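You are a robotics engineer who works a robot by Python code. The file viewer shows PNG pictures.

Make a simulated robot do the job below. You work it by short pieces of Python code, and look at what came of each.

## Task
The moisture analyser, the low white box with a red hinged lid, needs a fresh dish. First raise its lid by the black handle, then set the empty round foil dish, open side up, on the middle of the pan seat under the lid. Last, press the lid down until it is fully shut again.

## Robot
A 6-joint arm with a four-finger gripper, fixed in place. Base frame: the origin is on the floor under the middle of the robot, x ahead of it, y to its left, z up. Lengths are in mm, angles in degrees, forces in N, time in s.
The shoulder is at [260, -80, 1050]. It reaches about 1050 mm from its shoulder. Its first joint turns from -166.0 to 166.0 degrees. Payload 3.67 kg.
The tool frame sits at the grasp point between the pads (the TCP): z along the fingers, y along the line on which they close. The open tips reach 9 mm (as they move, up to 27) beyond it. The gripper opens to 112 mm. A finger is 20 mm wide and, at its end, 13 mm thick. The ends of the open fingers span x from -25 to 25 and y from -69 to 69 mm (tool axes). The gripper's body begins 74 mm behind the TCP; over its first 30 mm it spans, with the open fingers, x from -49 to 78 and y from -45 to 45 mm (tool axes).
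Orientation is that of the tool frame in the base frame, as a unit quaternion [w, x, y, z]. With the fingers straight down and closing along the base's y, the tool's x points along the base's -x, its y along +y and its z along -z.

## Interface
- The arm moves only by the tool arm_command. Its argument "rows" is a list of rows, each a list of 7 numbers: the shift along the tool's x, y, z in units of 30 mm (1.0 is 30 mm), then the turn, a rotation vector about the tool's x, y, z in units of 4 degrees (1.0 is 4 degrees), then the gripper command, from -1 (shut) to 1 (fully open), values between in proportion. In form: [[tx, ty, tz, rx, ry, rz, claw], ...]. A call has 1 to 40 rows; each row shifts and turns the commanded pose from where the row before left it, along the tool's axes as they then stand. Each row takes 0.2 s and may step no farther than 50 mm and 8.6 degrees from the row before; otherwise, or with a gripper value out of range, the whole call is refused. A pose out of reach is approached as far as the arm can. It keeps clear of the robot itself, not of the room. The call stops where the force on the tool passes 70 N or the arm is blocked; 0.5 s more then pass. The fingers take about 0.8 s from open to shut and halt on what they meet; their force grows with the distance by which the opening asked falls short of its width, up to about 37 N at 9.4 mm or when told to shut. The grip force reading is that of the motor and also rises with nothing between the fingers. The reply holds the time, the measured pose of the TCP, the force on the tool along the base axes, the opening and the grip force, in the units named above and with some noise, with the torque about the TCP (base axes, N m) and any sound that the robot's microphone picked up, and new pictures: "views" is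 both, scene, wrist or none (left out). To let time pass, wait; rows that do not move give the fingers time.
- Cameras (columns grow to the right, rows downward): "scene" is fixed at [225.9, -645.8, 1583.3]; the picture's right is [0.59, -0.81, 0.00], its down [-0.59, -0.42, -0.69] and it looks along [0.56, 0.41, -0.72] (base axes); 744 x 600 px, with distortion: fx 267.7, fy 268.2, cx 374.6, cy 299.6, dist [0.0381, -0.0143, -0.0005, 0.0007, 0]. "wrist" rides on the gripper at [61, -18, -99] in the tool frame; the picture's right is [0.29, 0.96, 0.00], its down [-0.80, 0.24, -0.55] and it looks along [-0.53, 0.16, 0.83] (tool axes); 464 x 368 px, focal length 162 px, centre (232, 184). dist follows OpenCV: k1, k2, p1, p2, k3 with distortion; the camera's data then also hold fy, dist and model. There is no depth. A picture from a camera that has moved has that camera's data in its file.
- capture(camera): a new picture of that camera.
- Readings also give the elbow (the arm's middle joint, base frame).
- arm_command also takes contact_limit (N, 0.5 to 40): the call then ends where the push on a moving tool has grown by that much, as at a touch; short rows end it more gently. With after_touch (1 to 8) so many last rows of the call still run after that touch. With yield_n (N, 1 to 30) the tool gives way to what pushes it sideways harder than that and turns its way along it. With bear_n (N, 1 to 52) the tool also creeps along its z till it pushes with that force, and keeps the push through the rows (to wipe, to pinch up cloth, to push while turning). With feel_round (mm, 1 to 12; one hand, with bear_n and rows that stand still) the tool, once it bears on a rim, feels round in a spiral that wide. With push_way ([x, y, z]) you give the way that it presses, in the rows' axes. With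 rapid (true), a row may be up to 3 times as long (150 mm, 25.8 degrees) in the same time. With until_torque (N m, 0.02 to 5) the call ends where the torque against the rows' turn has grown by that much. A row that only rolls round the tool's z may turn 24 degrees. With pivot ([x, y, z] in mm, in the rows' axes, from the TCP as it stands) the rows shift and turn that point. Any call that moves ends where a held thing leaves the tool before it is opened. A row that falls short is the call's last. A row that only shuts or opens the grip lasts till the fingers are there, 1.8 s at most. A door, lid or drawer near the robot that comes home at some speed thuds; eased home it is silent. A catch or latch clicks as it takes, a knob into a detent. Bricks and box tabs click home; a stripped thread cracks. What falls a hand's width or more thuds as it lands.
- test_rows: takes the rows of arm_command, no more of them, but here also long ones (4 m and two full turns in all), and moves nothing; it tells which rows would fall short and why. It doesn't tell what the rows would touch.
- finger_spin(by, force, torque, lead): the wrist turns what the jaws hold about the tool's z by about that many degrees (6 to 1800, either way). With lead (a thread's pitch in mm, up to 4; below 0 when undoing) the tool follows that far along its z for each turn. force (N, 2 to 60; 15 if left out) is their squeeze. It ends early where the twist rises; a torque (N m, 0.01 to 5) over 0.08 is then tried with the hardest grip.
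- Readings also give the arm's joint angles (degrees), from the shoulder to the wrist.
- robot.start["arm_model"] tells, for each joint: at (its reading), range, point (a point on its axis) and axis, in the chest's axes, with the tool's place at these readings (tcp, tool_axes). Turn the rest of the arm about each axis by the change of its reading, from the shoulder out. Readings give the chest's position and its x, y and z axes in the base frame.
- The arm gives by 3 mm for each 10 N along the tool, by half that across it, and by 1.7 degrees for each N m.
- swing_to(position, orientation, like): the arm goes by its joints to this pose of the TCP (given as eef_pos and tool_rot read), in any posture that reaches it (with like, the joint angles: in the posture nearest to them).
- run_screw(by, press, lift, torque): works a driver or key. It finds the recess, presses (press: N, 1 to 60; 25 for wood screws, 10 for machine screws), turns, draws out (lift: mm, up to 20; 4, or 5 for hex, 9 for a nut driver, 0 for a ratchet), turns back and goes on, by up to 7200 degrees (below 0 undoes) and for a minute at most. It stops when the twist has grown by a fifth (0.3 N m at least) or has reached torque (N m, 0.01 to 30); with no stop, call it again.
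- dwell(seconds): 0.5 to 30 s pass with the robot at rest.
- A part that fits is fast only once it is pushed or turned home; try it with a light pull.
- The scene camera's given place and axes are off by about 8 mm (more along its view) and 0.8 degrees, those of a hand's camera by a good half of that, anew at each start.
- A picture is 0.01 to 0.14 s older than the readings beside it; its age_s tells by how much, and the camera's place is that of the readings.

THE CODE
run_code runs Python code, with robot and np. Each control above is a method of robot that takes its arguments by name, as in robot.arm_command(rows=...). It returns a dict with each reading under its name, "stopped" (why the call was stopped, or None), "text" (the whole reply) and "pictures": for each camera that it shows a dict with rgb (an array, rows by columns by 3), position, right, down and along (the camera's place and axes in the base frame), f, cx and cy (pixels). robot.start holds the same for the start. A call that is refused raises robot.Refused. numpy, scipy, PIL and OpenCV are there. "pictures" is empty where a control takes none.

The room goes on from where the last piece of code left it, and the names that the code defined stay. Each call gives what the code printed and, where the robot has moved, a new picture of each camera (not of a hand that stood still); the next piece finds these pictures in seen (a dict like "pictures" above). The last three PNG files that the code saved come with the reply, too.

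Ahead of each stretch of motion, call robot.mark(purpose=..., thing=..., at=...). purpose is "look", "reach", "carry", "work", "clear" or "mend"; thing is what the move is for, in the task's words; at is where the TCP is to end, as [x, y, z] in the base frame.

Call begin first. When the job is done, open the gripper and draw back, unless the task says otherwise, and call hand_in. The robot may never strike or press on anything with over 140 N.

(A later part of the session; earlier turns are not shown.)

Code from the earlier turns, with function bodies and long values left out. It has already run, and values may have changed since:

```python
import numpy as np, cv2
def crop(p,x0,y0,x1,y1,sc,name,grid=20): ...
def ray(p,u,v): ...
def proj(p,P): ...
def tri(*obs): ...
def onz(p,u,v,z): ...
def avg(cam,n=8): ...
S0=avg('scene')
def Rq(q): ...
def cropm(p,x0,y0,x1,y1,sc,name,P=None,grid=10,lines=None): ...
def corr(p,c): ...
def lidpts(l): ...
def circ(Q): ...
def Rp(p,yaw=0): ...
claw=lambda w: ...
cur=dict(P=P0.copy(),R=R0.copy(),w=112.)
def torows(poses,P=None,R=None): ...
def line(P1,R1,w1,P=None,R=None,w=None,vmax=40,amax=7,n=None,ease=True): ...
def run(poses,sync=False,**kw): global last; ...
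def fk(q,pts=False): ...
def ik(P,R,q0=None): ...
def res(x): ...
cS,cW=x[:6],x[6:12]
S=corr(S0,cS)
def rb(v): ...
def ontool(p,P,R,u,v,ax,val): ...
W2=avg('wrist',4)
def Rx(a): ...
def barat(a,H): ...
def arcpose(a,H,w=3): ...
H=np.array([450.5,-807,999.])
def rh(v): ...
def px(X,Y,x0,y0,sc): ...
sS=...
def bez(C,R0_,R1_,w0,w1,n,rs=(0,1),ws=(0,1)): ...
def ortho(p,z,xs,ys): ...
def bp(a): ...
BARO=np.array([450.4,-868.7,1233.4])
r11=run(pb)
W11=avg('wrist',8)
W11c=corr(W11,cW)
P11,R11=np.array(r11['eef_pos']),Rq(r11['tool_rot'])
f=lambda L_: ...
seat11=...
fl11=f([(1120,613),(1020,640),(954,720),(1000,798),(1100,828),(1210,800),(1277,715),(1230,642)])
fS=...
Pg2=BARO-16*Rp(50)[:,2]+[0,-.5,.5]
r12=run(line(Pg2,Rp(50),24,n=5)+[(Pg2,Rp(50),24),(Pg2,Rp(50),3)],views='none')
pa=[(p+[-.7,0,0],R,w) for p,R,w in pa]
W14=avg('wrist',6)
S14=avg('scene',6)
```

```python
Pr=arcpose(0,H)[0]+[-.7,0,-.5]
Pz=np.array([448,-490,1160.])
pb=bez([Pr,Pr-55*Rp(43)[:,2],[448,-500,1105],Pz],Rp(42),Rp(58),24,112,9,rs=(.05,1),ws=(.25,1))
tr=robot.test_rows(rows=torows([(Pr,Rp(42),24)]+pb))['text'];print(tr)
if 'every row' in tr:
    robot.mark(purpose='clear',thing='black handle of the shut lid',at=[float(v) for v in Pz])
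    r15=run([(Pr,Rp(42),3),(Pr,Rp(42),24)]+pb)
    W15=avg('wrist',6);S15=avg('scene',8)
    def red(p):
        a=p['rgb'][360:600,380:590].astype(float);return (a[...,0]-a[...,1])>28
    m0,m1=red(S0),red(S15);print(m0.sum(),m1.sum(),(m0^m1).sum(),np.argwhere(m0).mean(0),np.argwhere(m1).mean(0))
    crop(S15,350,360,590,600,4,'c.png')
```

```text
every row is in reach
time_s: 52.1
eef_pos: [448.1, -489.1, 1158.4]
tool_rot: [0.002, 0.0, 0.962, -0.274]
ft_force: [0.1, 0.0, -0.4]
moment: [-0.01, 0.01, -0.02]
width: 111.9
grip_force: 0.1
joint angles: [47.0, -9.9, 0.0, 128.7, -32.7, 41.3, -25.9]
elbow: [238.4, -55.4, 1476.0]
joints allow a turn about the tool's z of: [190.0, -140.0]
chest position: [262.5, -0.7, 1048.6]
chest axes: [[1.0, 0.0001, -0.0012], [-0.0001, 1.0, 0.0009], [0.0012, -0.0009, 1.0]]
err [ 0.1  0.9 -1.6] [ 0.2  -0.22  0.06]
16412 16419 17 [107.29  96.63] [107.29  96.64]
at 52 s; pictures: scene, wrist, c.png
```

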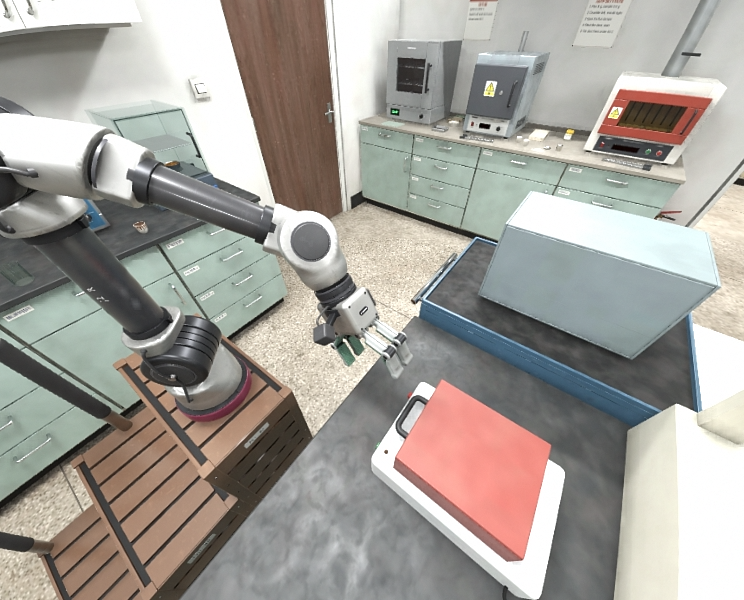

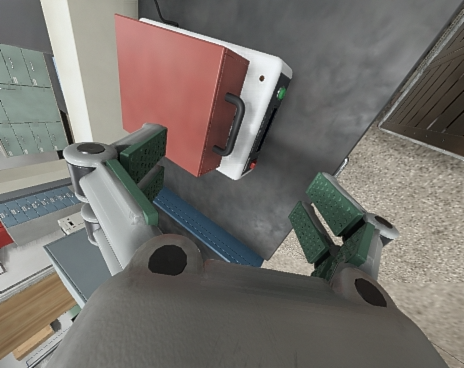

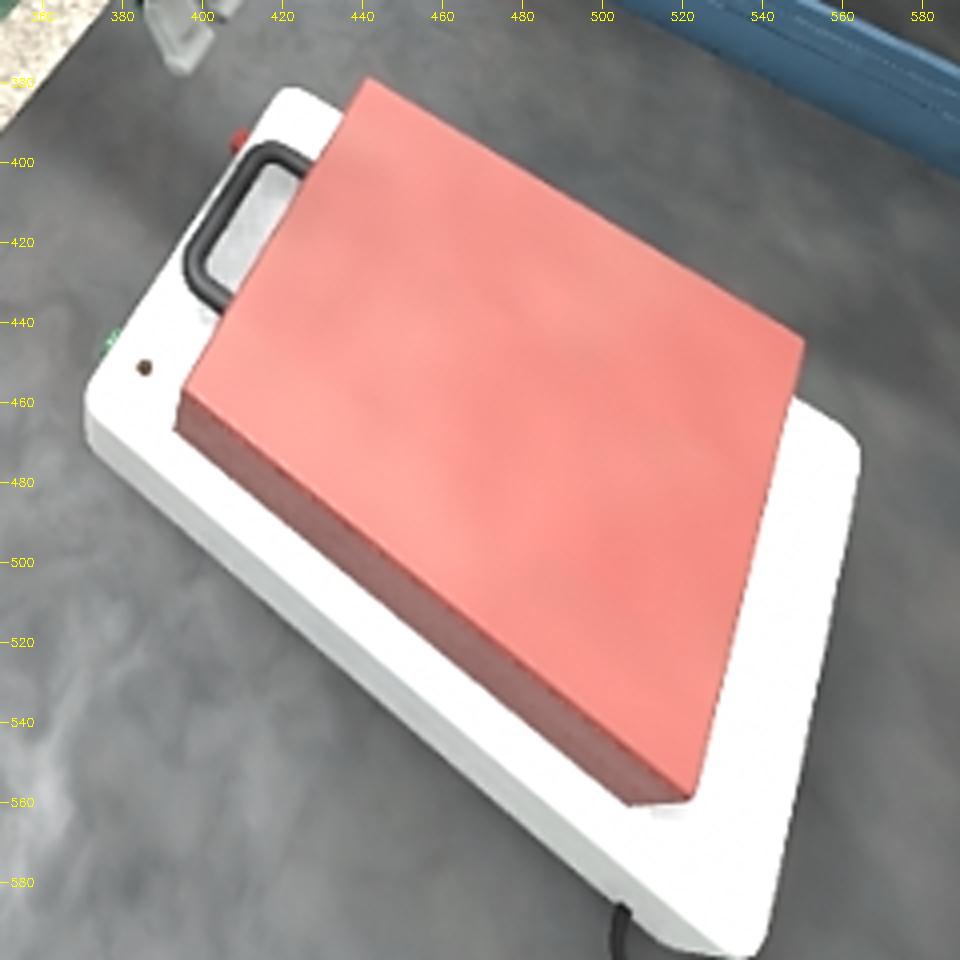

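Request:
hand_in()

```text
Handed in.
```

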